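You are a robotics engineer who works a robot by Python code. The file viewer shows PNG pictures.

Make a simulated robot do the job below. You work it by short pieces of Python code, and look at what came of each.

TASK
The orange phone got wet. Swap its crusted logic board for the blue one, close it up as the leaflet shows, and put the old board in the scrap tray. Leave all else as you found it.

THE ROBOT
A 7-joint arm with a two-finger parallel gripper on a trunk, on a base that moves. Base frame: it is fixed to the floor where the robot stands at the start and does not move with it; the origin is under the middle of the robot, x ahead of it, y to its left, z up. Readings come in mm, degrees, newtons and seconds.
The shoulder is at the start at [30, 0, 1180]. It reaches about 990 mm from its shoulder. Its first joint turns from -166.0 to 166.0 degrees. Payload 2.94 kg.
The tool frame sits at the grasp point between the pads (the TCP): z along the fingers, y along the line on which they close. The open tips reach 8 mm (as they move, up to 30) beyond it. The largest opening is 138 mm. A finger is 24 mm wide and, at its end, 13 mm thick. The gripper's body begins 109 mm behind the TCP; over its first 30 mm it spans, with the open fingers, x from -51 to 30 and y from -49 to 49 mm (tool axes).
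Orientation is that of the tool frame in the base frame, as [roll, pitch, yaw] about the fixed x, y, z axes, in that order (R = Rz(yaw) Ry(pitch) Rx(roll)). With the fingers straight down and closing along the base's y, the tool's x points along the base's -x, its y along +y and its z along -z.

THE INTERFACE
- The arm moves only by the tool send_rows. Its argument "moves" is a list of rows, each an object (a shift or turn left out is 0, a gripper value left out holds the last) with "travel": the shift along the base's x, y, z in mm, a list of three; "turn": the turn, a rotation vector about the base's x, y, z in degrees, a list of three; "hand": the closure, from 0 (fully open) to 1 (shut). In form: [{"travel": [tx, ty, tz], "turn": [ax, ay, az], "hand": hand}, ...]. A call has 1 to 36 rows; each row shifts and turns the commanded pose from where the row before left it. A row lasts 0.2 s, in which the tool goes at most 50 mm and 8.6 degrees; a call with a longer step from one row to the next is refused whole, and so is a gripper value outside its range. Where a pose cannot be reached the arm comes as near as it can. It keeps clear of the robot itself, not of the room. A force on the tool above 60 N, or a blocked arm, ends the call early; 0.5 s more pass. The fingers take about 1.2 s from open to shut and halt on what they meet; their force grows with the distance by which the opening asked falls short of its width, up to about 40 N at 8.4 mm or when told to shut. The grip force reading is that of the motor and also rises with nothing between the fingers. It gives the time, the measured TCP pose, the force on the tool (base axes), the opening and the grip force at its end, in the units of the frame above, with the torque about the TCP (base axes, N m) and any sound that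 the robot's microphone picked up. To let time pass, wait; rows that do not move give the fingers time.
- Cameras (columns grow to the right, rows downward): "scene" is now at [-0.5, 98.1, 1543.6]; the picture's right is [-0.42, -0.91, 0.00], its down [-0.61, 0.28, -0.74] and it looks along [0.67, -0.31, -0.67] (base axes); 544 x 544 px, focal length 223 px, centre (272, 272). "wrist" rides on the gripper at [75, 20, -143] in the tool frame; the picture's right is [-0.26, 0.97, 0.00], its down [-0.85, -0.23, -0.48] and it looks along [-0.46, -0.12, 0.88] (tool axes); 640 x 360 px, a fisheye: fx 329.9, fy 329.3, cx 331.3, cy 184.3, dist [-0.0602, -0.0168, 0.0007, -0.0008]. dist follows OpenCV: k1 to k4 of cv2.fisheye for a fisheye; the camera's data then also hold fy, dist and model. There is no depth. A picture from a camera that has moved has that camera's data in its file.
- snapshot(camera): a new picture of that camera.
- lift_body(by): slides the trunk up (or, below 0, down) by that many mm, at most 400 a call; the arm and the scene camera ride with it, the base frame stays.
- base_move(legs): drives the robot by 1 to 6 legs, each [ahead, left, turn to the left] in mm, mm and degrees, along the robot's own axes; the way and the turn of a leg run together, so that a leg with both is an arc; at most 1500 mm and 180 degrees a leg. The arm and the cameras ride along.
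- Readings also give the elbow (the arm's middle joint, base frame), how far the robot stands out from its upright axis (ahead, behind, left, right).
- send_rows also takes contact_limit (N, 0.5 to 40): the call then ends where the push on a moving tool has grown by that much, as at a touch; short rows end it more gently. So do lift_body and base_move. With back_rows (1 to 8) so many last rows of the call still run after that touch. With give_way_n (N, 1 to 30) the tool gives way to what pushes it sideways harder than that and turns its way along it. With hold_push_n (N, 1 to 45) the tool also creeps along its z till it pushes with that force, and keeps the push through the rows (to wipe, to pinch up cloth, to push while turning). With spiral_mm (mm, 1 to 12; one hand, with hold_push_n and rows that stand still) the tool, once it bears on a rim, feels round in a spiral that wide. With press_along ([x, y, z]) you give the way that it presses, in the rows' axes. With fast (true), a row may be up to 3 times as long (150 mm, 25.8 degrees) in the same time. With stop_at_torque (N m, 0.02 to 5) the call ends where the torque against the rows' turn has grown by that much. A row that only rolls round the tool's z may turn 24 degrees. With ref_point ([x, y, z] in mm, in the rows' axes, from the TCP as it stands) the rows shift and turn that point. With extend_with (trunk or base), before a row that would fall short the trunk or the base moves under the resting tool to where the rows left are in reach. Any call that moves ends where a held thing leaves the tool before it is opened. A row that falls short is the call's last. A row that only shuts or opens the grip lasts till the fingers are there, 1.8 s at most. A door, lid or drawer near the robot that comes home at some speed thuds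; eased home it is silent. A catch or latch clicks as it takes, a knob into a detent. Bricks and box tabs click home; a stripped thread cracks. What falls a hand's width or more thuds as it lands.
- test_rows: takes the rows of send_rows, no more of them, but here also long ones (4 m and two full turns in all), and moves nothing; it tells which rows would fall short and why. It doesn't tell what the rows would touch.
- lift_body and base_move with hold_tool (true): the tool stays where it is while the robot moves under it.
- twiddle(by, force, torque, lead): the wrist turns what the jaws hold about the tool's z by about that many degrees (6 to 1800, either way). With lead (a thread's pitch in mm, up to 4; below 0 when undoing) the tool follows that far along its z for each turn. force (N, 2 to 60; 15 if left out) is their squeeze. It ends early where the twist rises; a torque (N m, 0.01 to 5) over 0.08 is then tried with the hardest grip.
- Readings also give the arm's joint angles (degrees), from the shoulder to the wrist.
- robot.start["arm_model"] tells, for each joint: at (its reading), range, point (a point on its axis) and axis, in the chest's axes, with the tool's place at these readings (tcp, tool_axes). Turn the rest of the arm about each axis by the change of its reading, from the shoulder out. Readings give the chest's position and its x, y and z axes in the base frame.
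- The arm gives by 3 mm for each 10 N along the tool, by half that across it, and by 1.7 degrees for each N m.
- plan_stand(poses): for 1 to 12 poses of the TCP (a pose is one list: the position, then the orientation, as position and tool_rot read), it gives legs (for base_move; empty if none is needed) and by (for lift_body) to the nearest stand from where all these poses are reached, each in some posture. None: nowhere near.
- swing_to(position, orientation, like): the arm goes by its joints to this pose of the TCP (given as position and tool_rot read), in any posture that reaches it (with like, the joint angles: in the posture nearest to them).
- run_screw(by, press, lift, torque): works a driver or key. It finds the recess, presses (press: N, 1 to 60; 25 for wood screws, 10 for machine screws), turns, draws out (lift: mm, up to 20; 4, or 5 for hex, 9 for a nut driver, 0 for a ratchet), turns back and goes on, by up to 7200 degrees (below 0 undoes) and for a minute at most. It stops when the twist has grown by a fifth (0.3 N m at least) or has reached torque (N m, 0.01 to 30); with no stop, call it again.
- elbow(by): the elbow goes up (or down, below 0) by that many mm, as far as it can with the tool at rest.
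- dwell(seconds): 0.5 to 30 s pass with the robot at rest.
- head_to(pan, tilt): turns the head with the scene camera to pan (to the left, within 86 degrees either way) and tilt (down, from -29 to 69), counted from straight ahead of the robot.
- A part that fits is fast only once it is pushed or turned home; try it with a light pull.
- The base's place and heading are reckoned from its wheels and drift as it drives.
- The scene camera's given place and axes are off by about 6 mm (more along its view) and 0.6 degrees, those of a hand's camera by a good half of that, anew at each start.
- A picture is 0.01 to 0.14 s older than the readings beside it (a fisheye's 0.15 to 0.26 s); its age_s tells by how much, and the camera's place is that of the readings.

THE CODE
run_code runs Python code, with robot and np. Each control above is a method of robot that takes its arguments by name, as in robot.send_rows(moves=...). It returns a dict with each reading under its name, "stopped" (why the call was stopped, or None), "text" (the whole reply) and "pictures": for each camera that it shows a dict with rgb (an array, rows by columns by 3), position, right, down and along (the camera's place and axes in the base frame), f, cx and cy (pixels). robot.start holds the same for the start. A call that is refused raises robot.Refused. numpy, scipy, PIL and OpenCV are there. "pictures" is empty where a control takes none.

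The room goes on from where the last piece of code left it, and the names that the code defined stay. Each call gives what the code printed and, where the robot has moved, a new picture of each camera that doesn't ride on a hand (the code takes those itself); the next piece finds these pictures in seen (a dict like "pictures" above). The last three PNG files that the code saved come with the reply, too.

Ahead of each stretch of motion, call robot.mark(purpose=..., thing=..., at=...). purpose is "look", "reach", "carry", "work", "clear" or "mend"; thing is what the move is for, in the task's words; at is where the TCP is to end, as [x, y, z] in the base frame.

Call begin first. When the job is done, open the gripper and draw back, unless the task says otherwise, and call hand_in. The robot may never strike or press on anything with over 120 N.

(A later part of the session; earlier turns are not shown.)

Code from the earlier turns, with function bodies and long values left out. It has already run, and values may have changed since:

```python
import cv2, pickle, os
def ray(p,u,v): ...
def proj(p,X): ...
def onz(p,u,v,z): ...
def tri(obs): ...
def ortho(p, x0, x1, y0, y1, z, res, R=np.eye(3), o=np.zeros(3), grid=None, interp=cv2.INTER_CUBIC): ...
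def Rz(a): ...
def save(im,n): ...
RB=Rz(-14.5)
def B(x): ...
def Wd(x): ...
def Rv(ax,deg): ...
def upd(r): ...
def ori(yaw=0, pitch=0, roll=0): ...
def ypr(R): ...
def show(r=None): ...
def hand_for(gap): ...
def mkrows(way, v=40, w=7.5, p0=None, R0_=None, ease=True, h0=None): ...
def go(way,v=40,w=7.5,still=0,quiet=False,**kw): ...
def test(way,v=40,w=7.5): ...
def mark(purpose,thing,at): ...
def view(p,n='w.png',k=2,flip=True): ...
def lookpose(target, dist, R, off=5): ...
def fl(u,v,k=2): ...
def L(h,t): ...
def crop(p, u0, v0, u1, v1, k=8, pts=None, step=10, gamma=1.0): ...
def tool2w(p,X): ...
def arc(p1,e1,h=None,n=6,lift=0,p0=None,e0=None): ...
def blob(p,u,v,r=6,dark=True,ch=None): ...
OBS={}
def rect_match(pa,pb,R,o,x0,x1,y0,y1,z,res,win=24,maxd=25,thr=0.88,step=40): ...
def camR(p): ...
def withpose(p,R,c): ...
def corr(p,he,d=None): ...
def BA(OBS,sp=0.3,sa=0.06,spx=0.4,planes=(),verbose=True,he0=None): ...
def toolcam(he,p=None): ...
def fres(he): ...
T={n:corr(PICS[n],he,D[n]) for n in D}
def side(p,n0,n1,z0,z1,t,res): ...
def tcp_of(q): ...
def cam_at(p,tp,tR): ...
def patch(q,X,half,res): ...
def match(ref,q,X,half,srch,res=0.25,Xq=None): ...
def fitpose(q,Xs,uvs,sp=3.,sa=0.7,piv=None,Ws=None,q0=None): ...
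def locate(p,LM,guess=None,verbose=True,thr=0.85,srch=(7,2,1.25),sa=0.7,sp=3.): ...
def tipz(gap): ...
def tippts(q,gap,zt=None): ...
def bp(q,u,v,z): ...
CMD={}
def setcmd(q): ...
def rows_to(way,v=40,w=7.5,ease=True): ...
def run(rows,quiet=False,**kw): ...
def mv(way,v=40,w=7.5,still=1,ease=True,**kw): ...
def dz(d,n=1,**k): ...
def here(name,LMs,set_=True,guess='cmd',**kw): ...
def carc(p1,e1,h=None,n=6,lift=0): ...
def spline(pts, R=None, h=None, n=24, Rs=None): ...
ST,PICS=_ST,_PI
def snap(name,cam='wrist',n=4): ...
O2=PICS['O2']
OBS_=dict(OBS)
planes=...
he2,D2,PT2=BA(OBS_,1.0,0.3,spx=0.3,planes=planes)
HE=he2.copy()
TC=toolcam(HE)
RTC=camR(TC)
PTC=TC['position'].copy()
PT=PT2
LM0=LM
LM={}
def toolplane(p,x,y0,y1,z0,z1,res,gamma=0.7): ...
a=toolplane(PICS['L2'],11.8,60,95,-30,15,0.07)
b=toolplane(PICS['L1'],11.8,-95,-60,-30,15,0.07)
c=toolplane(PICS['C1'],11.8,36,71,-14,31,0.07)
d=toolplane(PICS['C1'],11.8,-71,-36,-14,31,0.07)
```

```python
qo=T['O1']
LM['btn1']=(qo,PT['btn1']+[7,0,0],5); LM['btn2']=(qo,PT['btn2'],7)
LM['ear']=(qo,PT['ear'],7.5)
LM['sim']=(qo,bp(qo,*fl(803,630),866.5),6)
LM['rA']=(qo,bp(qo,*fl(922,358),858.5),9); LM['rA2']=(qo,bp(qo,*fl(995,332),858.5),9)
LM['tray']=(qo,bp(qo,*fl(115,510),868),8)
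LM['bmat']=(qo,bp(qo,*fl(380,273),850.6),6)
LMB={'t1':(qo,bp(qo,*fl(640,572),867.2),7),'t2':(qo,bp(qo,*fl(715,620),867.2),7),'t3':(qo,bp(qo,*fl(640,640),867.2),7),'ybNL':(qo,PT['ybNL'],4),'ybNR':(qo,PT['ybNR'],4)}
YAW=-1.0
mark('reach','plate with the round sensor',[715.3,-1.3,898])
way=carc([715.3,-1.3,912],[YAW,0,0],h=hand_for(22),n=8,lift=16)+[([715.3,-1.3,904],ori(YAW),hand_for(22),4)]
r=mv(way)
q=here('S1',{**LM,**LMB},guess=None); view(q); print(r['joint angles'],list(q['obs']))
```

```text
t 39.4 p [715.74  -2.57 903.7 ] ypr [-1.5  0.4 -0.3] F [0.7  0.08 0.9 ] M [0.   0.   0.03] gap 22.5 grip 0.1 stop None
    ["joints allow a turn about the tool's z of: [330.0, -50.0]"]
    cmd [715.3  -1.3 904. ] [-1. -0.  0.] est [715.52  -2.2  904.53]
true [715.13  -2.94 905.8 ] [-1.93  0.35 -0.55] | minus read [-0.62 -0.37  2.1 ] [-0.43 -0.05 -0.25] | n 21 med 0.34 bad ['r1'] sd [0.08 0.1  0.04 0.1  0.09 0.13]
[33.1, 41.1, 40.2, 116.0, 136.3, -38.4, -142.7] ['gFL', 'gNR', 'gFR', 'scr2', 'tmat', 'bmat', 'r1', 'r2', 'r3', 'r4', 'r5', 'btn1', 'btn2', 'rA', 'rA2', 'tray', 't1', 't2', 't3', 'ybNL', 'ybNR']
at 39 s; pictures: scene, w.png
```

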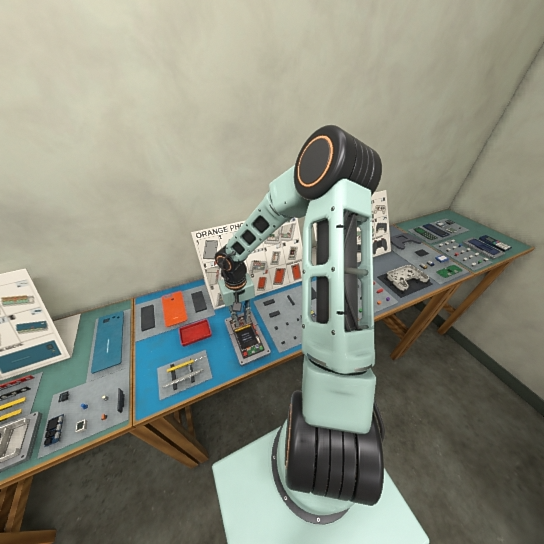

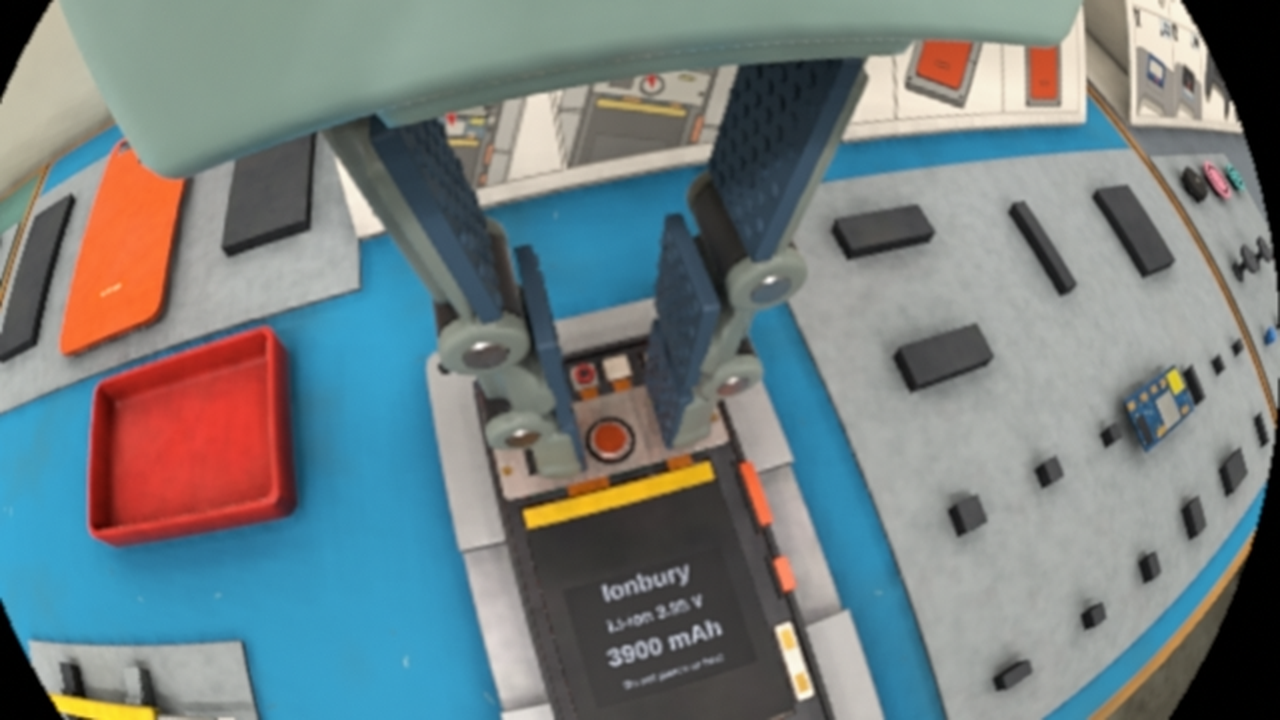

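```python
LM1={}
for k,(ref,X,h) in LM.items():
    if ref is qo: LM1[k]=(ref,X,h); continue
    m=match(ref,qo,X,h,2)
    if m is not None and m[1]>0.85: LM1[k]=(qo,X+np.array([*m[0],0]),h)
print(list(LM1))
LMP={'sqNL':(qo,PT['sqNL'],3),'holeL':(qo,PT['holeL'],3),'holeR':(qo,PT['holeR'],3),'sen':(qo,PT['sen'],5.5),'tabL':(qo,bp(qo,336.3,124.2,865.5),6)}
LMK={'rlens':(qo,PT['rlens'],3.5),'wcam':(qo,PT['wcam'],5)}
q=locate(PICS['S1'],{**LM1,**LMB,**LMP,**LMK},guess=T['S1']);T['S1']=q;setcmd(q)
p=PICS['S1']
save(np.hstack([toolplane(p,11.8,-30,30,5,40,0.07)]),'a.png')
pts=proj(q,tippts(q,22.5,31)@RB.T)
save(crop(q,280,105,390,200,10,pts,gamma=0.7),'b.png')
```

```text
['sFL', 'sFR', 'gFL', 'gNL', 'gNR', 'gFR', 'scr2', 'matFL', 'tmat', 'bmat', 'r1', 'r2', 'r3', 'r4', 'r5', 'btn1', 'btn2', 'ear', 'sim', 'rA', 'rA2', 'tray']
true [715.15  -2.99 905.65] [-1.86  0.44 -0.52] | minus read [-0.6  -0.41  1.95] [-0.36  0.04 -0.22] | n 27 med 0.1 bad [] sd [0.07 0.09 0.02 0.08 0.07 0.11]
at 39 s; pictures: a.png, b.png
```

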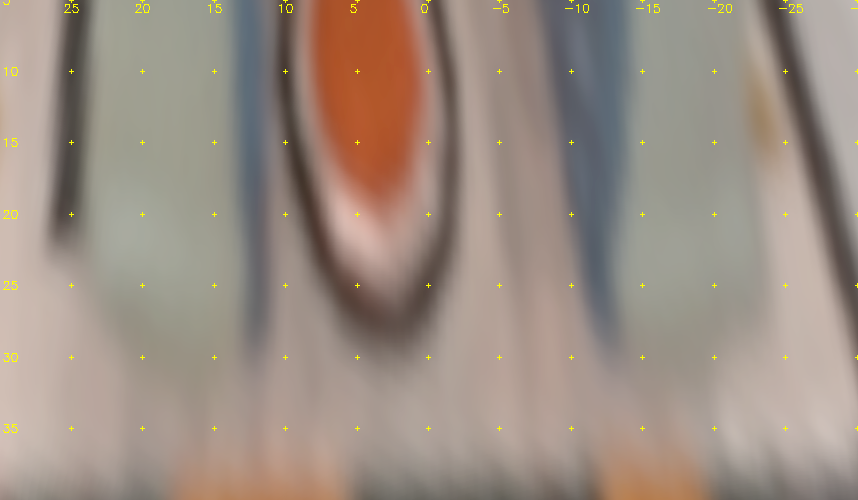

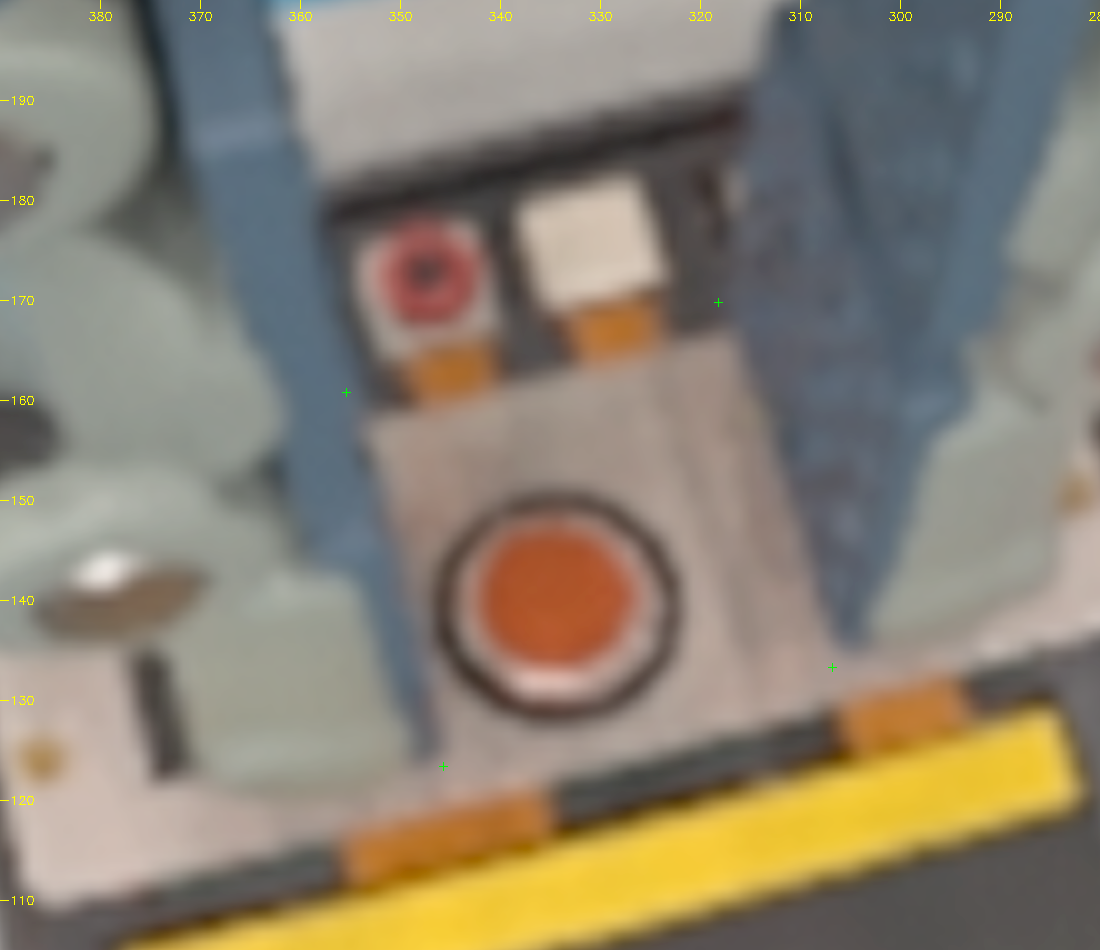

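```python
ALL={**LM1,**LMB,**LMP,**LMK}
r=run(rows_to([([715.3,-0.9,900],ori(YAW))],v=2)+dz(-5.6,8),contact_limit=2.5)
q=here('S2',ALL)
save(crop(q,270,95,400,200,9,gamma=0.7),'b.png')
```

```text
t 41.7 p [717.73   0.52 897.2 ] ypr [-0.6 -0.  -0.1] F [-0.33 -0.71  0.  ] M [0.03 0.02 0.01] gap 22.5 grip 0.1 stop stopped in row 9: the force on the tool changed by as much as was asked; the commanded pose now lies on the row's line, as far along as the tool got
    ["joints allow a turn about the tool's z of: [330.0, -40.0]", "stopped in row 9: the force on the tool changed by as much as was asked; the commanded pose now lies on the row's line, as far along as the tool got"]
    cmd [717.13   0.11 899.15] [-0.96  0.04 -0.32] est [717.13   0.11 899.15]
true [716.03  -1.18 897.05] [-0.99  0.07 -0.29] | minus read [-1.7  -1.7  -0.15] [-0.39  0.07 -0.19] | n 26 med 0.08 bad [] sd [0.06 0.08 0.02 0.07 0.06 0.1 ]
at 42 s; pictures: scene, b.png
```

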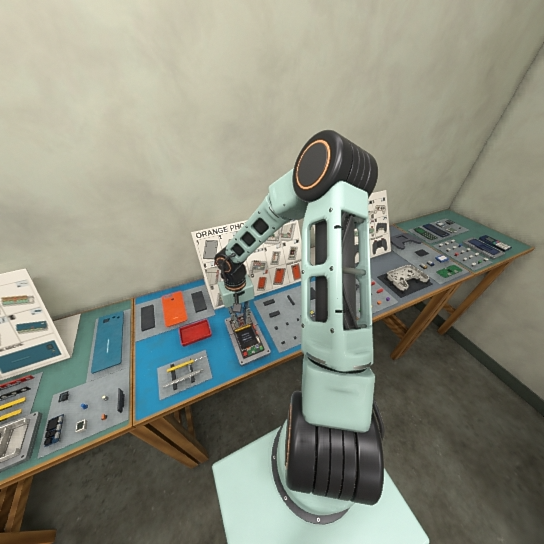

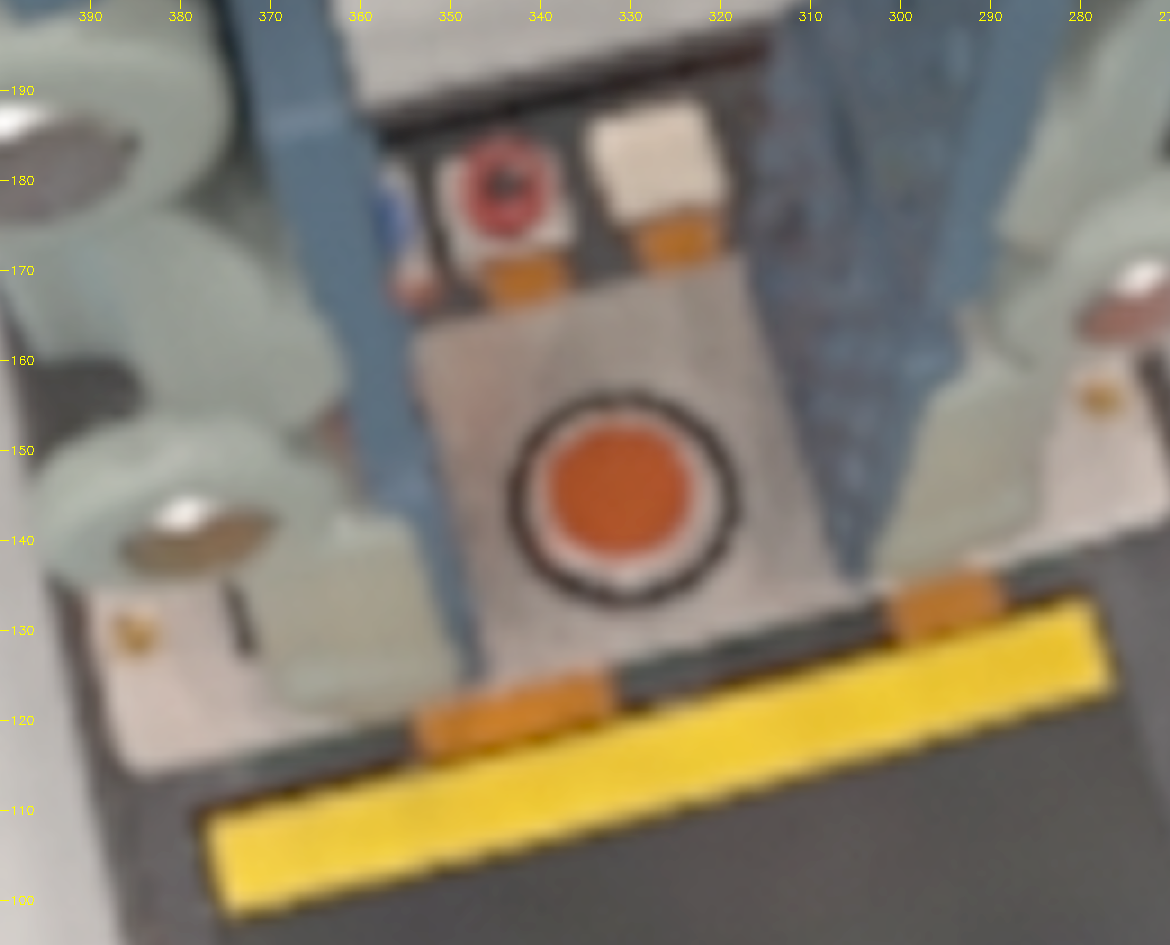

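```python
r=run([{'travel':[0,0,-0.3],'hand':hand_for(17.5)},{},{'hand':hand_for(11)},{},{}])
q=here('S3',ALL)
save(crop(q,270,95,400,200,9,gamma=0.7),'b.png')
```

```text
t 43.3 p [717.73   0.52 897.2 ] ypr [-0.6 -0.  -0.1] F [0.39 0.1  0.6 ] M [-0.01 -0.03 -0.01] gap 10.9 grip 0.1 stop None
    ['mean force: [0.0, -0.01, -0.19]', "joints allow a turn about the tool's z of: [330.0, -40.0]"]
    cmd [716.03  -1.18 896.75] [-0.99  0.07 -0.29] est [716.03  -1.18 897.05]
true [716.03  -1.03 897.08] [-0.99  0.09 -0.34] | minus read [-1.7  -1.56 -0.12] [-0.39  0.09 -0.24] | n 25 med 0.14 bad [] sd [0.07 0.08 0.02 0.07 0.06 0.1 ]
at 43 s; pictures: scene, b.png
```

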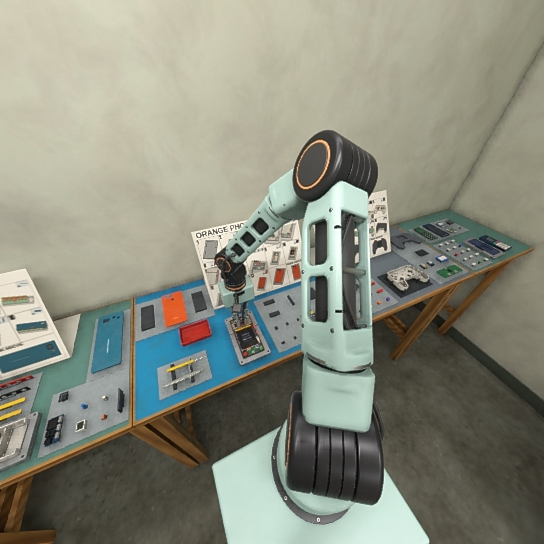

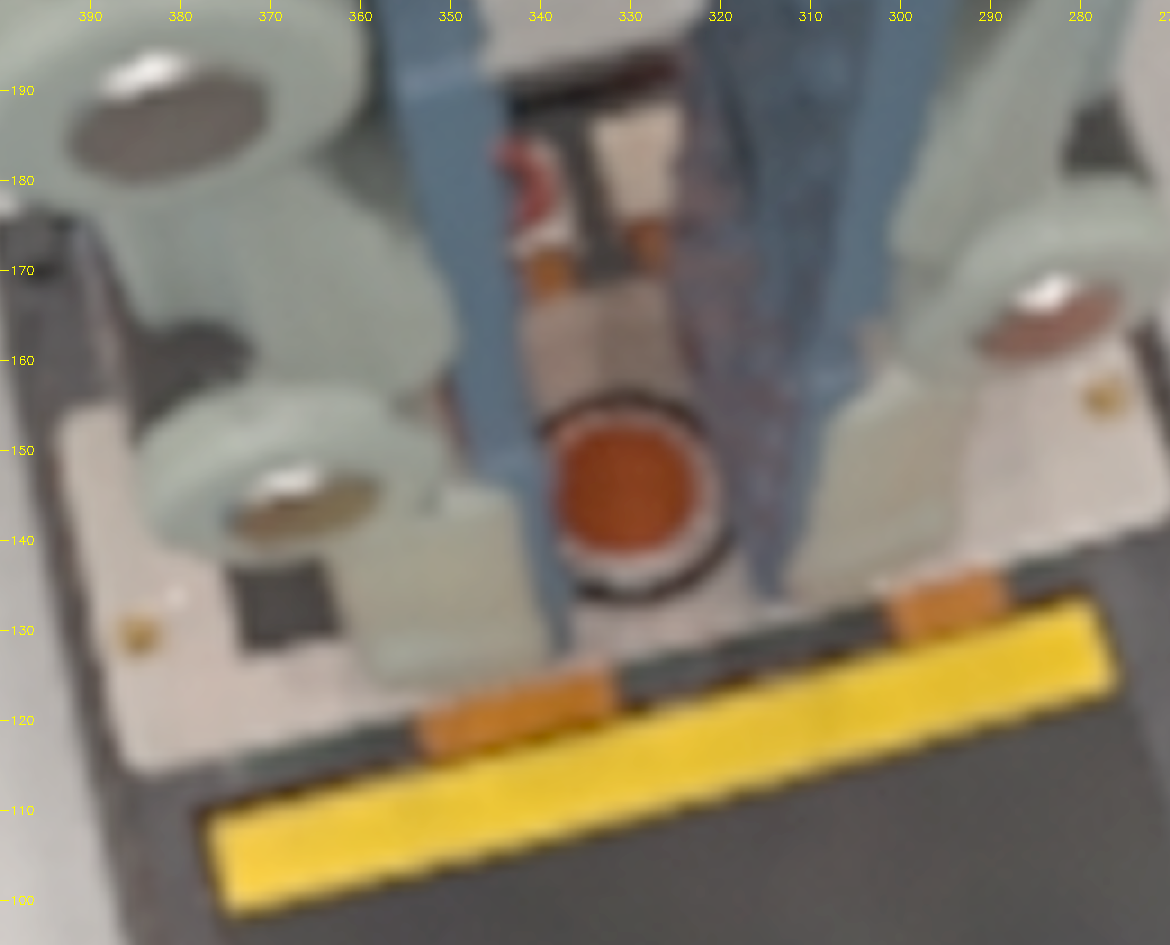

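```python
r=run(dz(-1.0,2)+[{},{},{}])
q=here('S4',ALL,set_=False)
```

```text
t 44.4 p [717.73   0.52 896.8 ] ypr [-0.6 -0.  -0.1] F [-0.07 -0.53  1.3 ] M [-0.01  0.02  0.  ] gap 10.9 grip 0.1 stop None
    ['mean force: [-0.44, -0.06, 1.3]', "joints allow a turn about the tool's z of: [330.0, -40.0]"]
    cmd [716.03  -1.03 896.08] [-0.99  0.09 -0.34] est [716.03  -1.03 896.68]
true [715.99  -1.07 896.6 ] [-0.98  0.1  -0.34] | minus read [-1.74 -1.59 -0.2 ] [-0.38  0.1  -0.24] | n 26 med 0.12 bad [] sd [0.06 0.08 0.02 0.07 0.06 0.1 ]
at 44 s; pictures: scene
```

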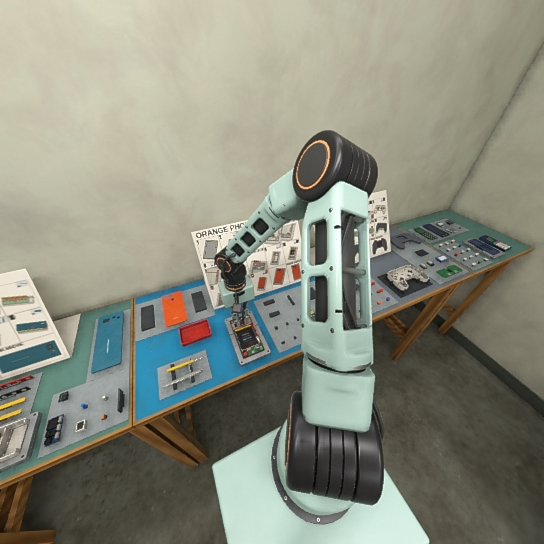

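```python
ims=[]
for n in ('P1','C1','C2','C4','S2','S4'):
    g=PICS[n]['gap']; z0=8-72+np.sqrt(72**2-(g/2-17)**2)+22
    row=[toolplane(PICS[n],13,g/2-3,g/2+30,z0-75,z0+6,0.15),toolplane(PICS[n],13,-g/2-30,-g/2+3,z0-75,z0+6,0.15)]
    h=min(x.shape[0] for x in row); ims.append(np.vstack([x[:540,:220] for x in row])); print(n,g,z0)
save(np.hstack(ims),'a.png')
```

```text
P1 137.9 7.8517552348961885
C1 90.4 24.247716941793556
C2 85.0 25.333127062390318
C4 76.6 26.777249145338757
S2 22.5 29.770032046809064
S4 10.9 29.067555888745744
at 44 s; pictures: a.png
```

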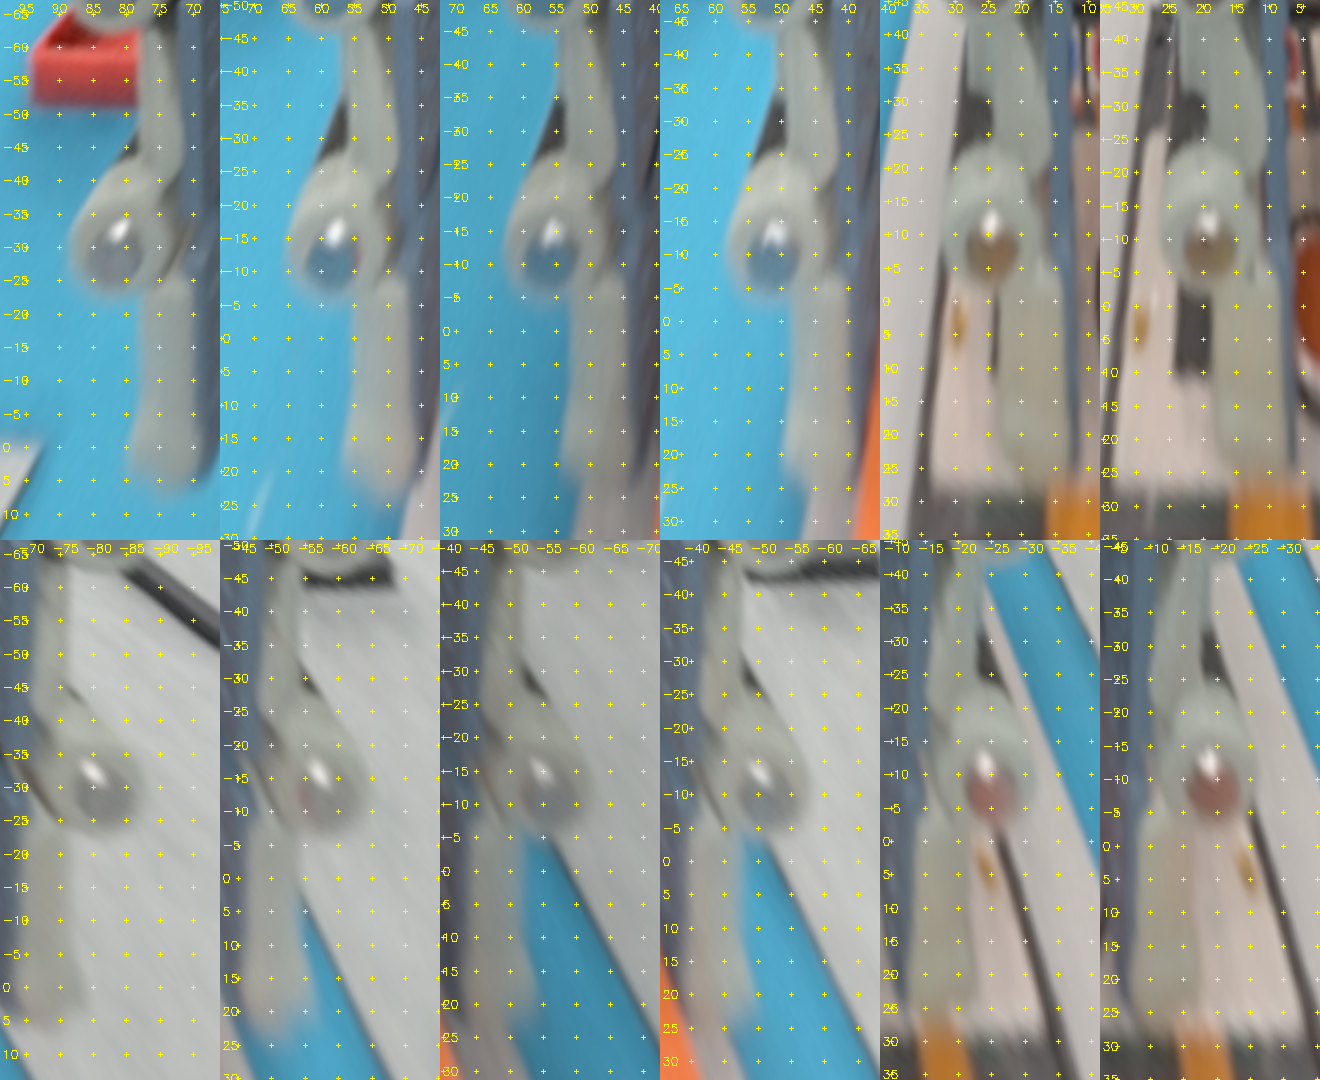

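```python
def tipz(gap): return -41.7+np.sqrt(72**2-(gap/2-17)**2)
mark('mend','plate with the round sensor',[716,-1,896])
r=run([{'hand':hand_for(18.5)},{'travel':[0,0,-0.6]},{},{}])
r=run([{'hand':hand_for(11)},{},{},{}])
q=here('S5',ALL,set_=False)
save(crop(q,270,95,400,200,9,gamma=0.7),'b.png')
```

```text
t 45.6 p [717.56   0.79 896.7 ] ypr [-0.6 -0.3 -0.1] F [-0.49  0.7   2.2 ] M [0.04 0.   0.02] gap 18.3 grip 0.1 stop None
    ['mean force: [-0.02, -0.15, 3.12]', "joints allow a turn about the tool's z of: [330.0, -40.0]"]
    cmd [716.03  -1.03 895.48] [-0.99  0.09 -0.34] est [715.86  -0.77 896.58]
t 51.4 p [717.66   0.81 897.1 ] ypr [-0.7 -0.2 -0.1] F [0.07 0.12 3.4 ] M [-0.03  0.    0.03] gap 10.1 grip 0.0 stop None
    ['mean force: [-0.09, -0.02, 3.78]', "joints allow a turn about the tool's z of: [330.0, -40.0]"]
    cmd [716.03  -1.03 895.48] [-0.99  0.09 -0.34] est [715.96  -0.74 896.98]
true [715.87  -0.83 896.94] [-1.04 -0.1  -0.17] | minus read [-1.79 -1.64 -0.16] [-0.34  0.1  -0.07] | n 25 med 0.14 bad [] sd [0.06 0.08 0.02 0.07 0.06 0.1 ]
at 51 s; pictures: scene, b.png
```

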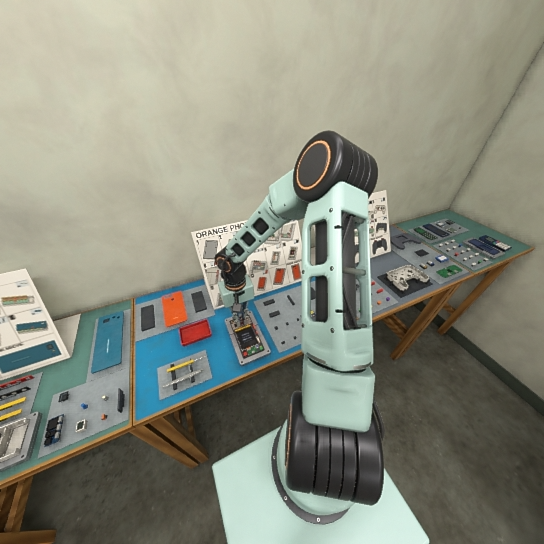

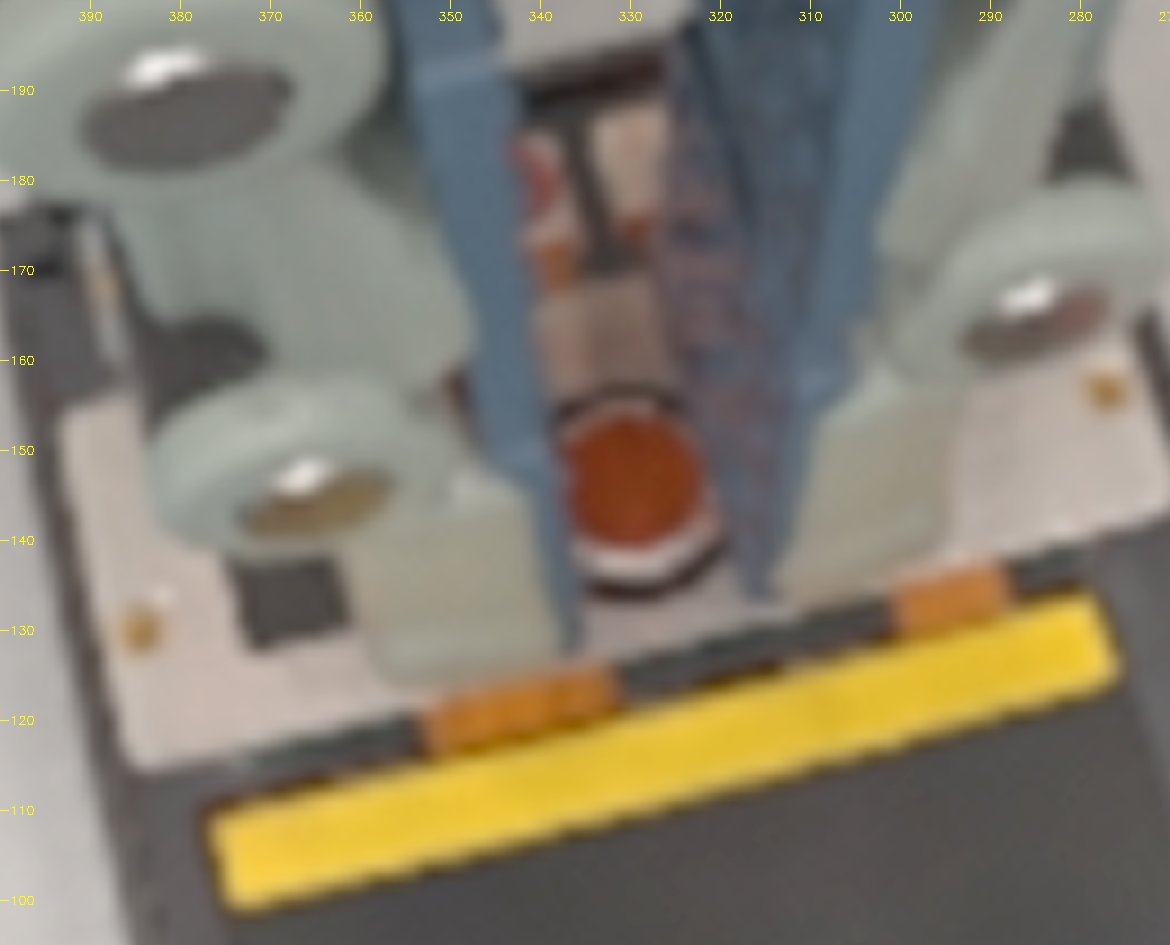

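```python
r=run([{'hand':hand_for(18)},{'travel':[0,0,0.15]}])
r=run([{'hand':hand_for(13.2)}])
q=here('S6',ALL,set_=False)
save(crop(q,270,95,400,200,9,gamma=0.7),'b.png')
```

```text
t 52.7 p [717.46   0.76 896.8 ] ypr [-0.7 -0.2 -0.1] F [-0.53 -0.34  2.4 ] M [-0.04 -0.01 -0.01] gap 18.0 grip 0.1 stop None
    ["joints allow a turn about the tool's z of: [330.0, -40.0]"]
    cmd [716.03  -1.03 895.63] [-0.99  0.09 -0.34] est [715.76  -0.79 896.68]
t 53.3 p [716.52   0.   895.4 ] ypr [-0.6 -0.2 -0.1] F [-0.82 -0.01  1.5 ] M [-0.02 -0.01  0.04] gap 12.9 grip 0.0 stop None
    ['mean force: [-0.01, -0.29, 1.88]', "joints allow a turn about the tool's z of: [330.0, -40.0]"]
    cmd [716.03  -1.03 895.63] [-0.99  0.09 -0.34] est [714.82  -1.55 895.28]
true [715.61  -1.   896.32] [-1.04 -0.07 -0.21] | minus read [-0.91 -1.    0.92] [-0.44  0.13 -0.11] | n 25 med 0.1 bad ['wcam'] sd [0.06 0.08 0.02 0.07 0.06 0.1 ]
at 53 s; pictures: scene, b.png
```

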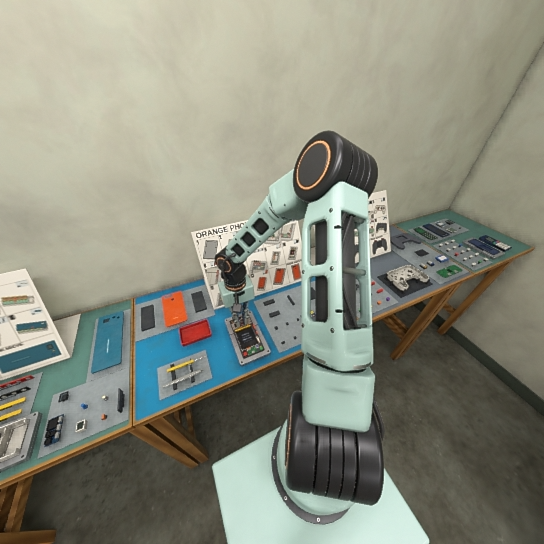

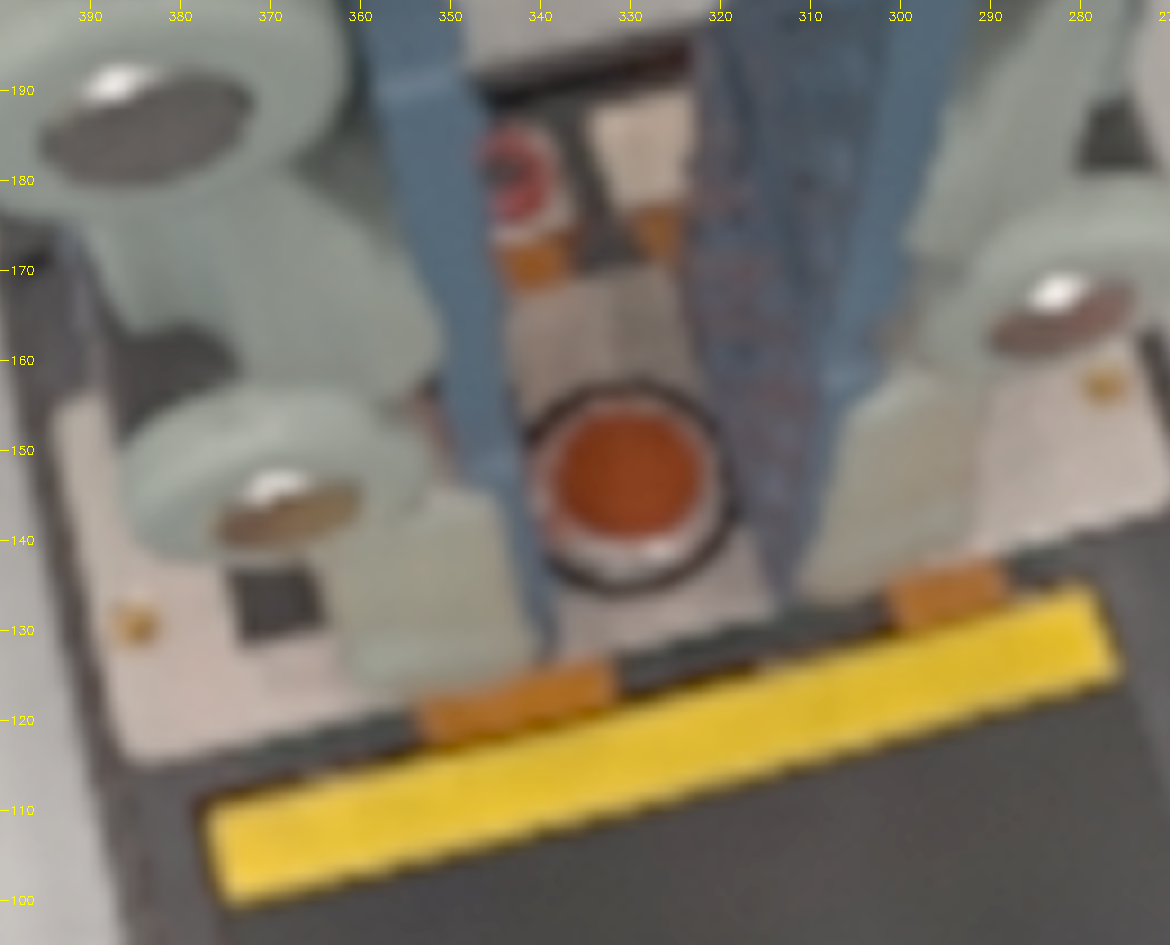

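```python
mark('reach','round sensor',[715.6,-1,896])
r=run([{'travel':[0,0,-0.6]},{'hand':hand_for(8.5)}])
q=here('S7',ALL,set_=False)
save(crop(q,270,95,400,200,9,gamma=0.7),'b.png')
```

```text
t 58.6 p [716.67  -0.58 897.1 ] ypr [-0.7 -0.1  0. ] F [-0.87  0.19  6.7 ] M [0.01 0.01 0.02] gap 7.8 grip 0.0 stop None
    ["joints allow a turn about the tool's z of: [330.0, -40.0]"]
    cmd [716.03  -1.03 895.03] [-0.99  0.09 -0.34] est [714.98  -2.13 896.98]
true [715.68  -0.89 897.41] [-1.03 -0.03 -0.19] | minus read [-0.99 -0.31  0.31] [-0.33  0.07 -0.19] | n 26 med 0.11 bad ['tabL'] sd [0.06 0.09 0.02 0.07 0.06 0.11]
at 59 s; pictures: scene, b.png
```

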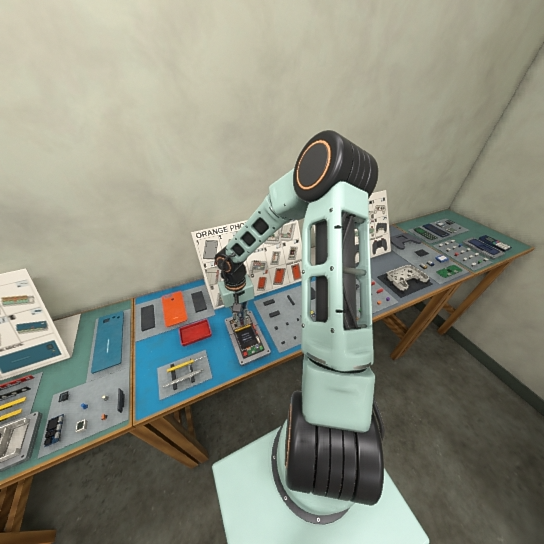

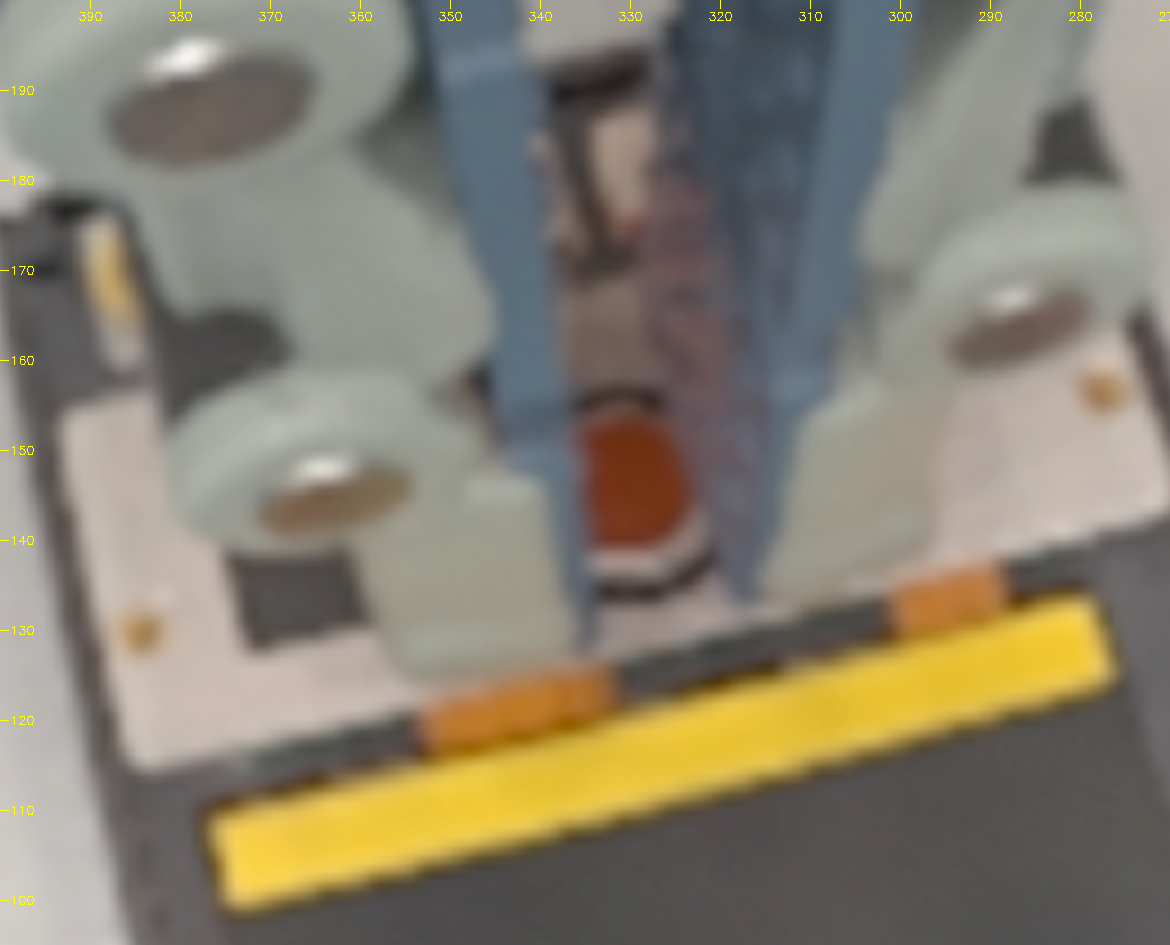

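```python
mark('work','round sensor',[715.6,-1,902])
r=run(dz(3.4,4)+[{},{}])
r=run(dz(4,3))
q=here('S8',ALL)
save(crop(q,270,95,400,200,9,gamma=0.7),'b.png')
```

```text
t 59.9 p [715.27   1.64 898.7 ] ypr [-0.7 -0.2  0. ] F [ 0.39 -0.31 -0.4 ] M [-0.    0.01  0.02] gap 7.8 grip 0.1 stop None
    ['mean force: [0.18, -0.39, -0.04]', "joints allow a turn about the tool's z of: [330.0, -40.0]"]
    cmd [716.03  -1.03 898.43] [-0.99  0.09 -0.34] est [713.57   0.09 898.58]
t 60.8 p [717.48   1.9  902.4 ] ypr [-0.6 -0.2  0. ] F [-0.4   1.55  0.  ] M [-0.02  0.    0.01] gap 7.8 grip 0.1 stop None
    ["joints allow a turn about the tool's z of: [330.0, -40.0]"]
    cmd [716.03  -1.03 902.43] [-0.99  0.09 -0.34] est [715.78   0.35 902.28]
true [715.73  -0.19 901.59] [-1.02 -0.06 -0.2 ] | minus read [-1.75 -2.09 -0.81] [-0.42  0.14 -0.2 ] | n 25 med 0.07 bad [] sd [0.06 0.09 0.02 0.08 0.07 0.11]
at 61 s; pictures: scene, b.png
```

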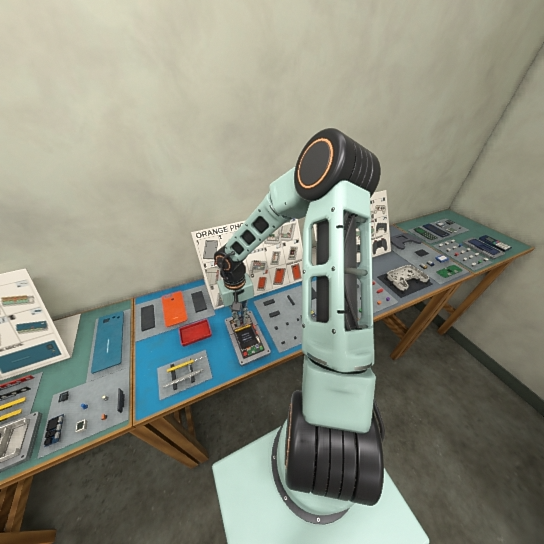

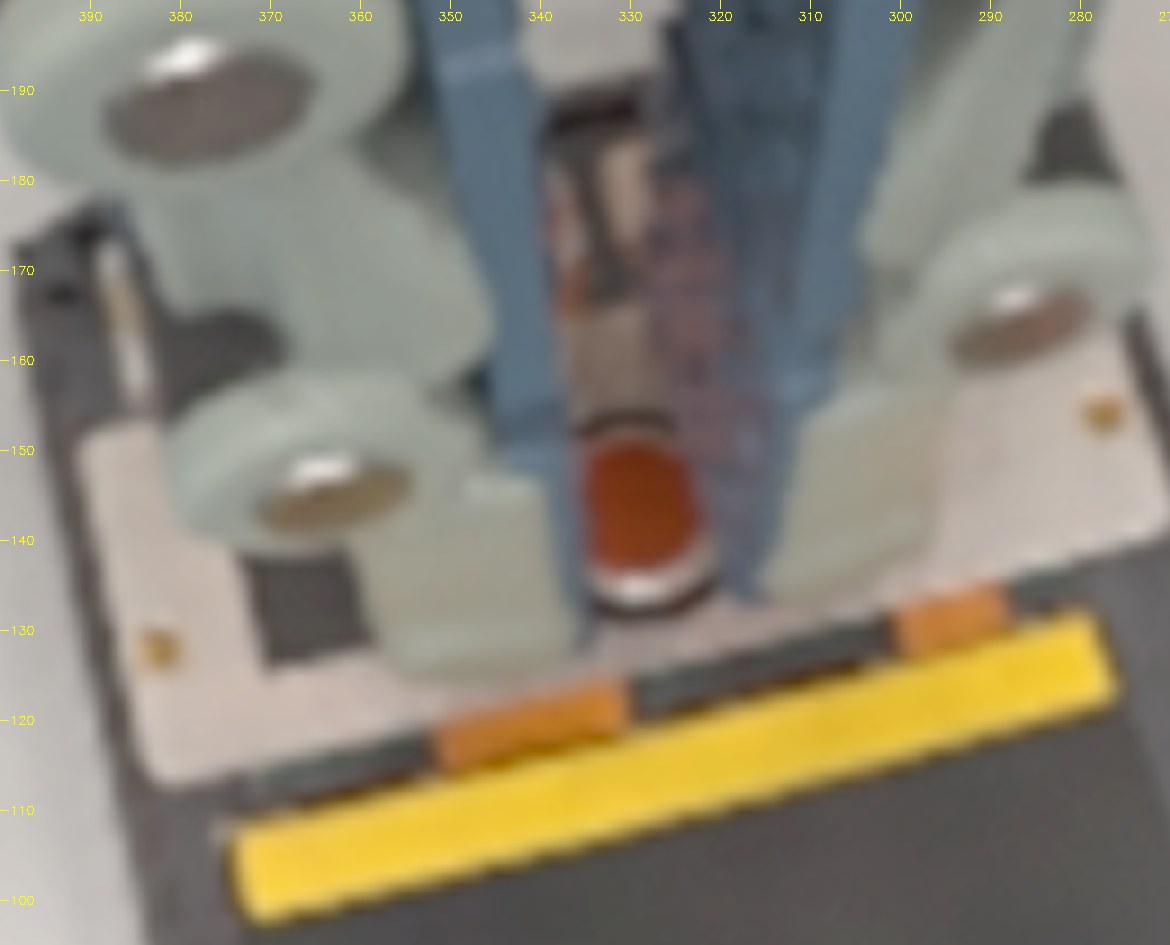

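```python
def cornerpose(X,e,gap):
    # TCP such that the fingertips' leading corner (camera side) lies at X
    R=ori(*e); sx=1 if e[1]>=0 else -1
    return np.array(X,float)-R@np.array([sx*12,0,tipz(gap)])
for e in ([0,45,0],[0,60,0],[-30,60,0],[-45,60,0],[-90,60,0],[-90,68,0],[45,60,0],[90,60,0]):
    tp=cornerpose([714,-1,870],e,18); print(e,tp,'cam',tp+ori(*e)@PTC, robot.test_rows(moves=rows_to(carc(tp,e,n=8,lift=10)))['text'][:260])
print(ST['r']['text'])
```

```text
[0, 45, 0] [701.38  -1.   899.6 ] cam [551.98  15.55 954.06] would fall short: row 7, 8 (row 7: joint 4 at its end (1 is at the shoulder); short by 4.0 mm and 5.0 degrees; the last pose is in reach with the trunk moved by 50.0 mm; with extend_with the robot looks for a place from which the rows are in reach)
[0, 60, 0] [694.15  -1.   895.32] cam [535.74  15.55 909.26] would fall short: row 7, 8, 9, 10 (row 7: joint 4 at its end (1 is at the shoulder); short by 4.0 mm and 7.0 degrees; the last pose is in reach with the trunk moved by 50.0 mm; with extend_with the robot looks for a place from which the rows are in reach)
[-30, 60, 0] [696.81   8.93 895.32] cam [567.9  102.46 909.26] every row is in reach
[-45, 60, 0] [699.96  13.04 895.32] cam [599.66 136.75 909.26] every row is in reach
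[-90, 60, 0] [714.    18.85 895.32] cam [730.55 177.26 909.26] every row is in reach
[-90, 68, 0] [714.    22.19 892.31] cam [730.55 180.99 884.07] every row is in reach
[45, 60, 0] [699.96 -15.04 895.32] cam [ 576.25 -115.34  909.26] every row is in reach
[90, 60, 0] [714.   -20.85 895.32] cam [ 697.45 -179.26  909.26] would fall short: row 9, 10, 11, 12, 13, 14, 15, 16 (row 9: joint 7 at its end (1 is at the shoulder); short by 2.0 mm and 7.0 degrees; another posture of the arm reaches the last pose; with extend_with the robot looks for a place from which the rows are in re
time_s: 60.8
position: [695.1, -177.8, 902.4]
tool_rot: [180.0, -0.2, 164.9]
wrist_force: [0.0, 1.6, 0.0]
moment: [-0.02, 0.01, 0.01]
finger_gap: 7.8
gripper_force: 0.1
joint angles: [33.3, 42.1, 40.9, 115.2, 136.3, -39.4, -143.5]
elbow: [464.8, -245.3, 1430.2]
joints allow a turn about the tool's z of: [330.0, -40.0]
trunk travel left (down, up): [-400.0, 54.0]
robot x, y, heading: [243.8, -55.5, -14.7]
stands out: [522.0, 283.0, 283.0, 283.0]
chest position: [243.9, -58.5, 1179.2]
chest axes: [[0.9674, -0.2533, 0.0001], [0.2533, 0.9674, 0.0], [0.0, 0.0, 1.0]]
head pan, tilt: [-24.9, 42.4]
at 61 s; pictures: scene
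```

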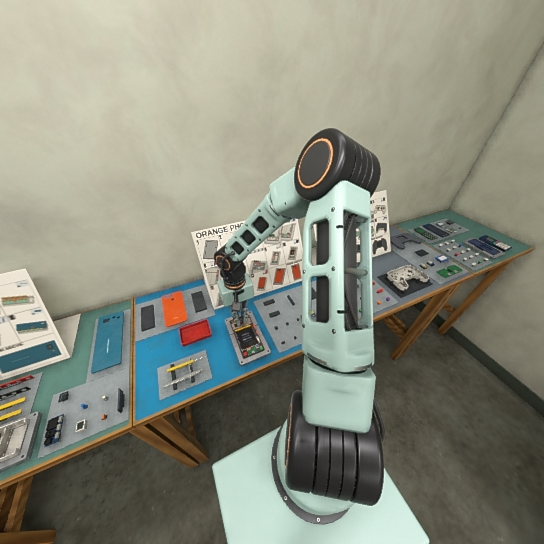

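```python
sc=snap('SC1','scene',n=6)
c=proj(sc,Wd(CMD['p']+CMD['R']@PTC)); print(c,np.linalg.norm(Wd(CMD['p']+CMD['R']@PTC)-sc['position']))
im=cv2.resize(sc['rgb'][260:350,195:285],None,fx=12,fy=12,interpolation=cv2.INTER_CUBIC)
for X in ([67,16.5,-144],[87,16.5,-144],[67,36.5,-144],[67,-3.5,-144],[0,0,30],[30,49,-109],[30,-49,-109]):
    u,v=proj(sc,Wd(CMD['p']+CMD['R']@np.array(X,float))); cv2.drawMarker(im,(int((u-195+.5)*12),int((v-260+.5)*12)),(255,255,0),0,9,1)
save(im,'a.png')
```

```text
[238.85 307.33] 643.7844095476701
at 61 s; pictures: a.png
```

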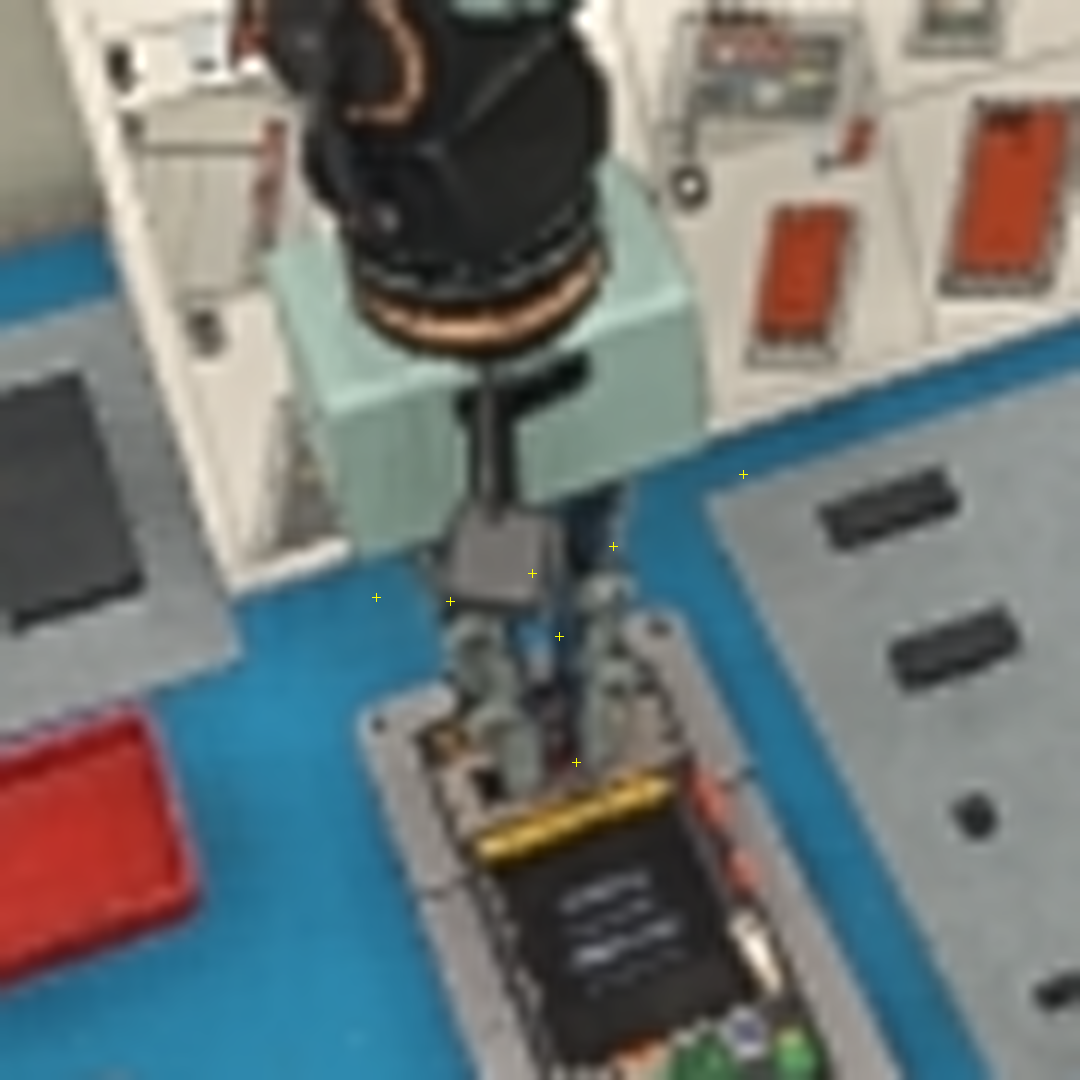

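```python
E1=[-30,60,0]
fw=np.array([np.cos(np.radians(E1[0])),np.sin(np.radians(E1[0])),0])
SEN=np.array([713.85,-1.25,868.6])
tp=cornerpose(SEN+1.6*fw+[0,0,4.5],E1,18)
mark('mend','round sensor',tp-[0,0,6])
r=mv(carc(tp+[0,0,6],E1,h=hand_for(18),n=8,lift=8)+[(tp,ori(*E1),None,3)])
p=snap('S9'); view(p)
g=cam_at(p,ST['p']+CMD['dp'],CMD['dR']@ST['R'])
save(crop(p,260,90,400,190,9,pts=proj(g,np.array([PT[k] for k in('sen','holeL','holeR','sFL','sFR','ylens','blens','rlens','ybNL','ybNR')])@RB.T),gamma=0.7),'b.png')
```

```text
t 63.7 p [698.89   8.66 898.9 ] ypr [-29.6  60.1   0. ] F [0.  0.  0.5] M [-0.01 -0.    0.  ] gap 18.2 grip 0.0 stop None
    ["joints allow a turn about the tool's z of: [210.0, -330.0]"]
    cmd [698.04   7.88 898.42] [-30.  60.   0.] est [697.15   6.57 898.09]
at 64 s; pictures: scene, w.png, b.png
```

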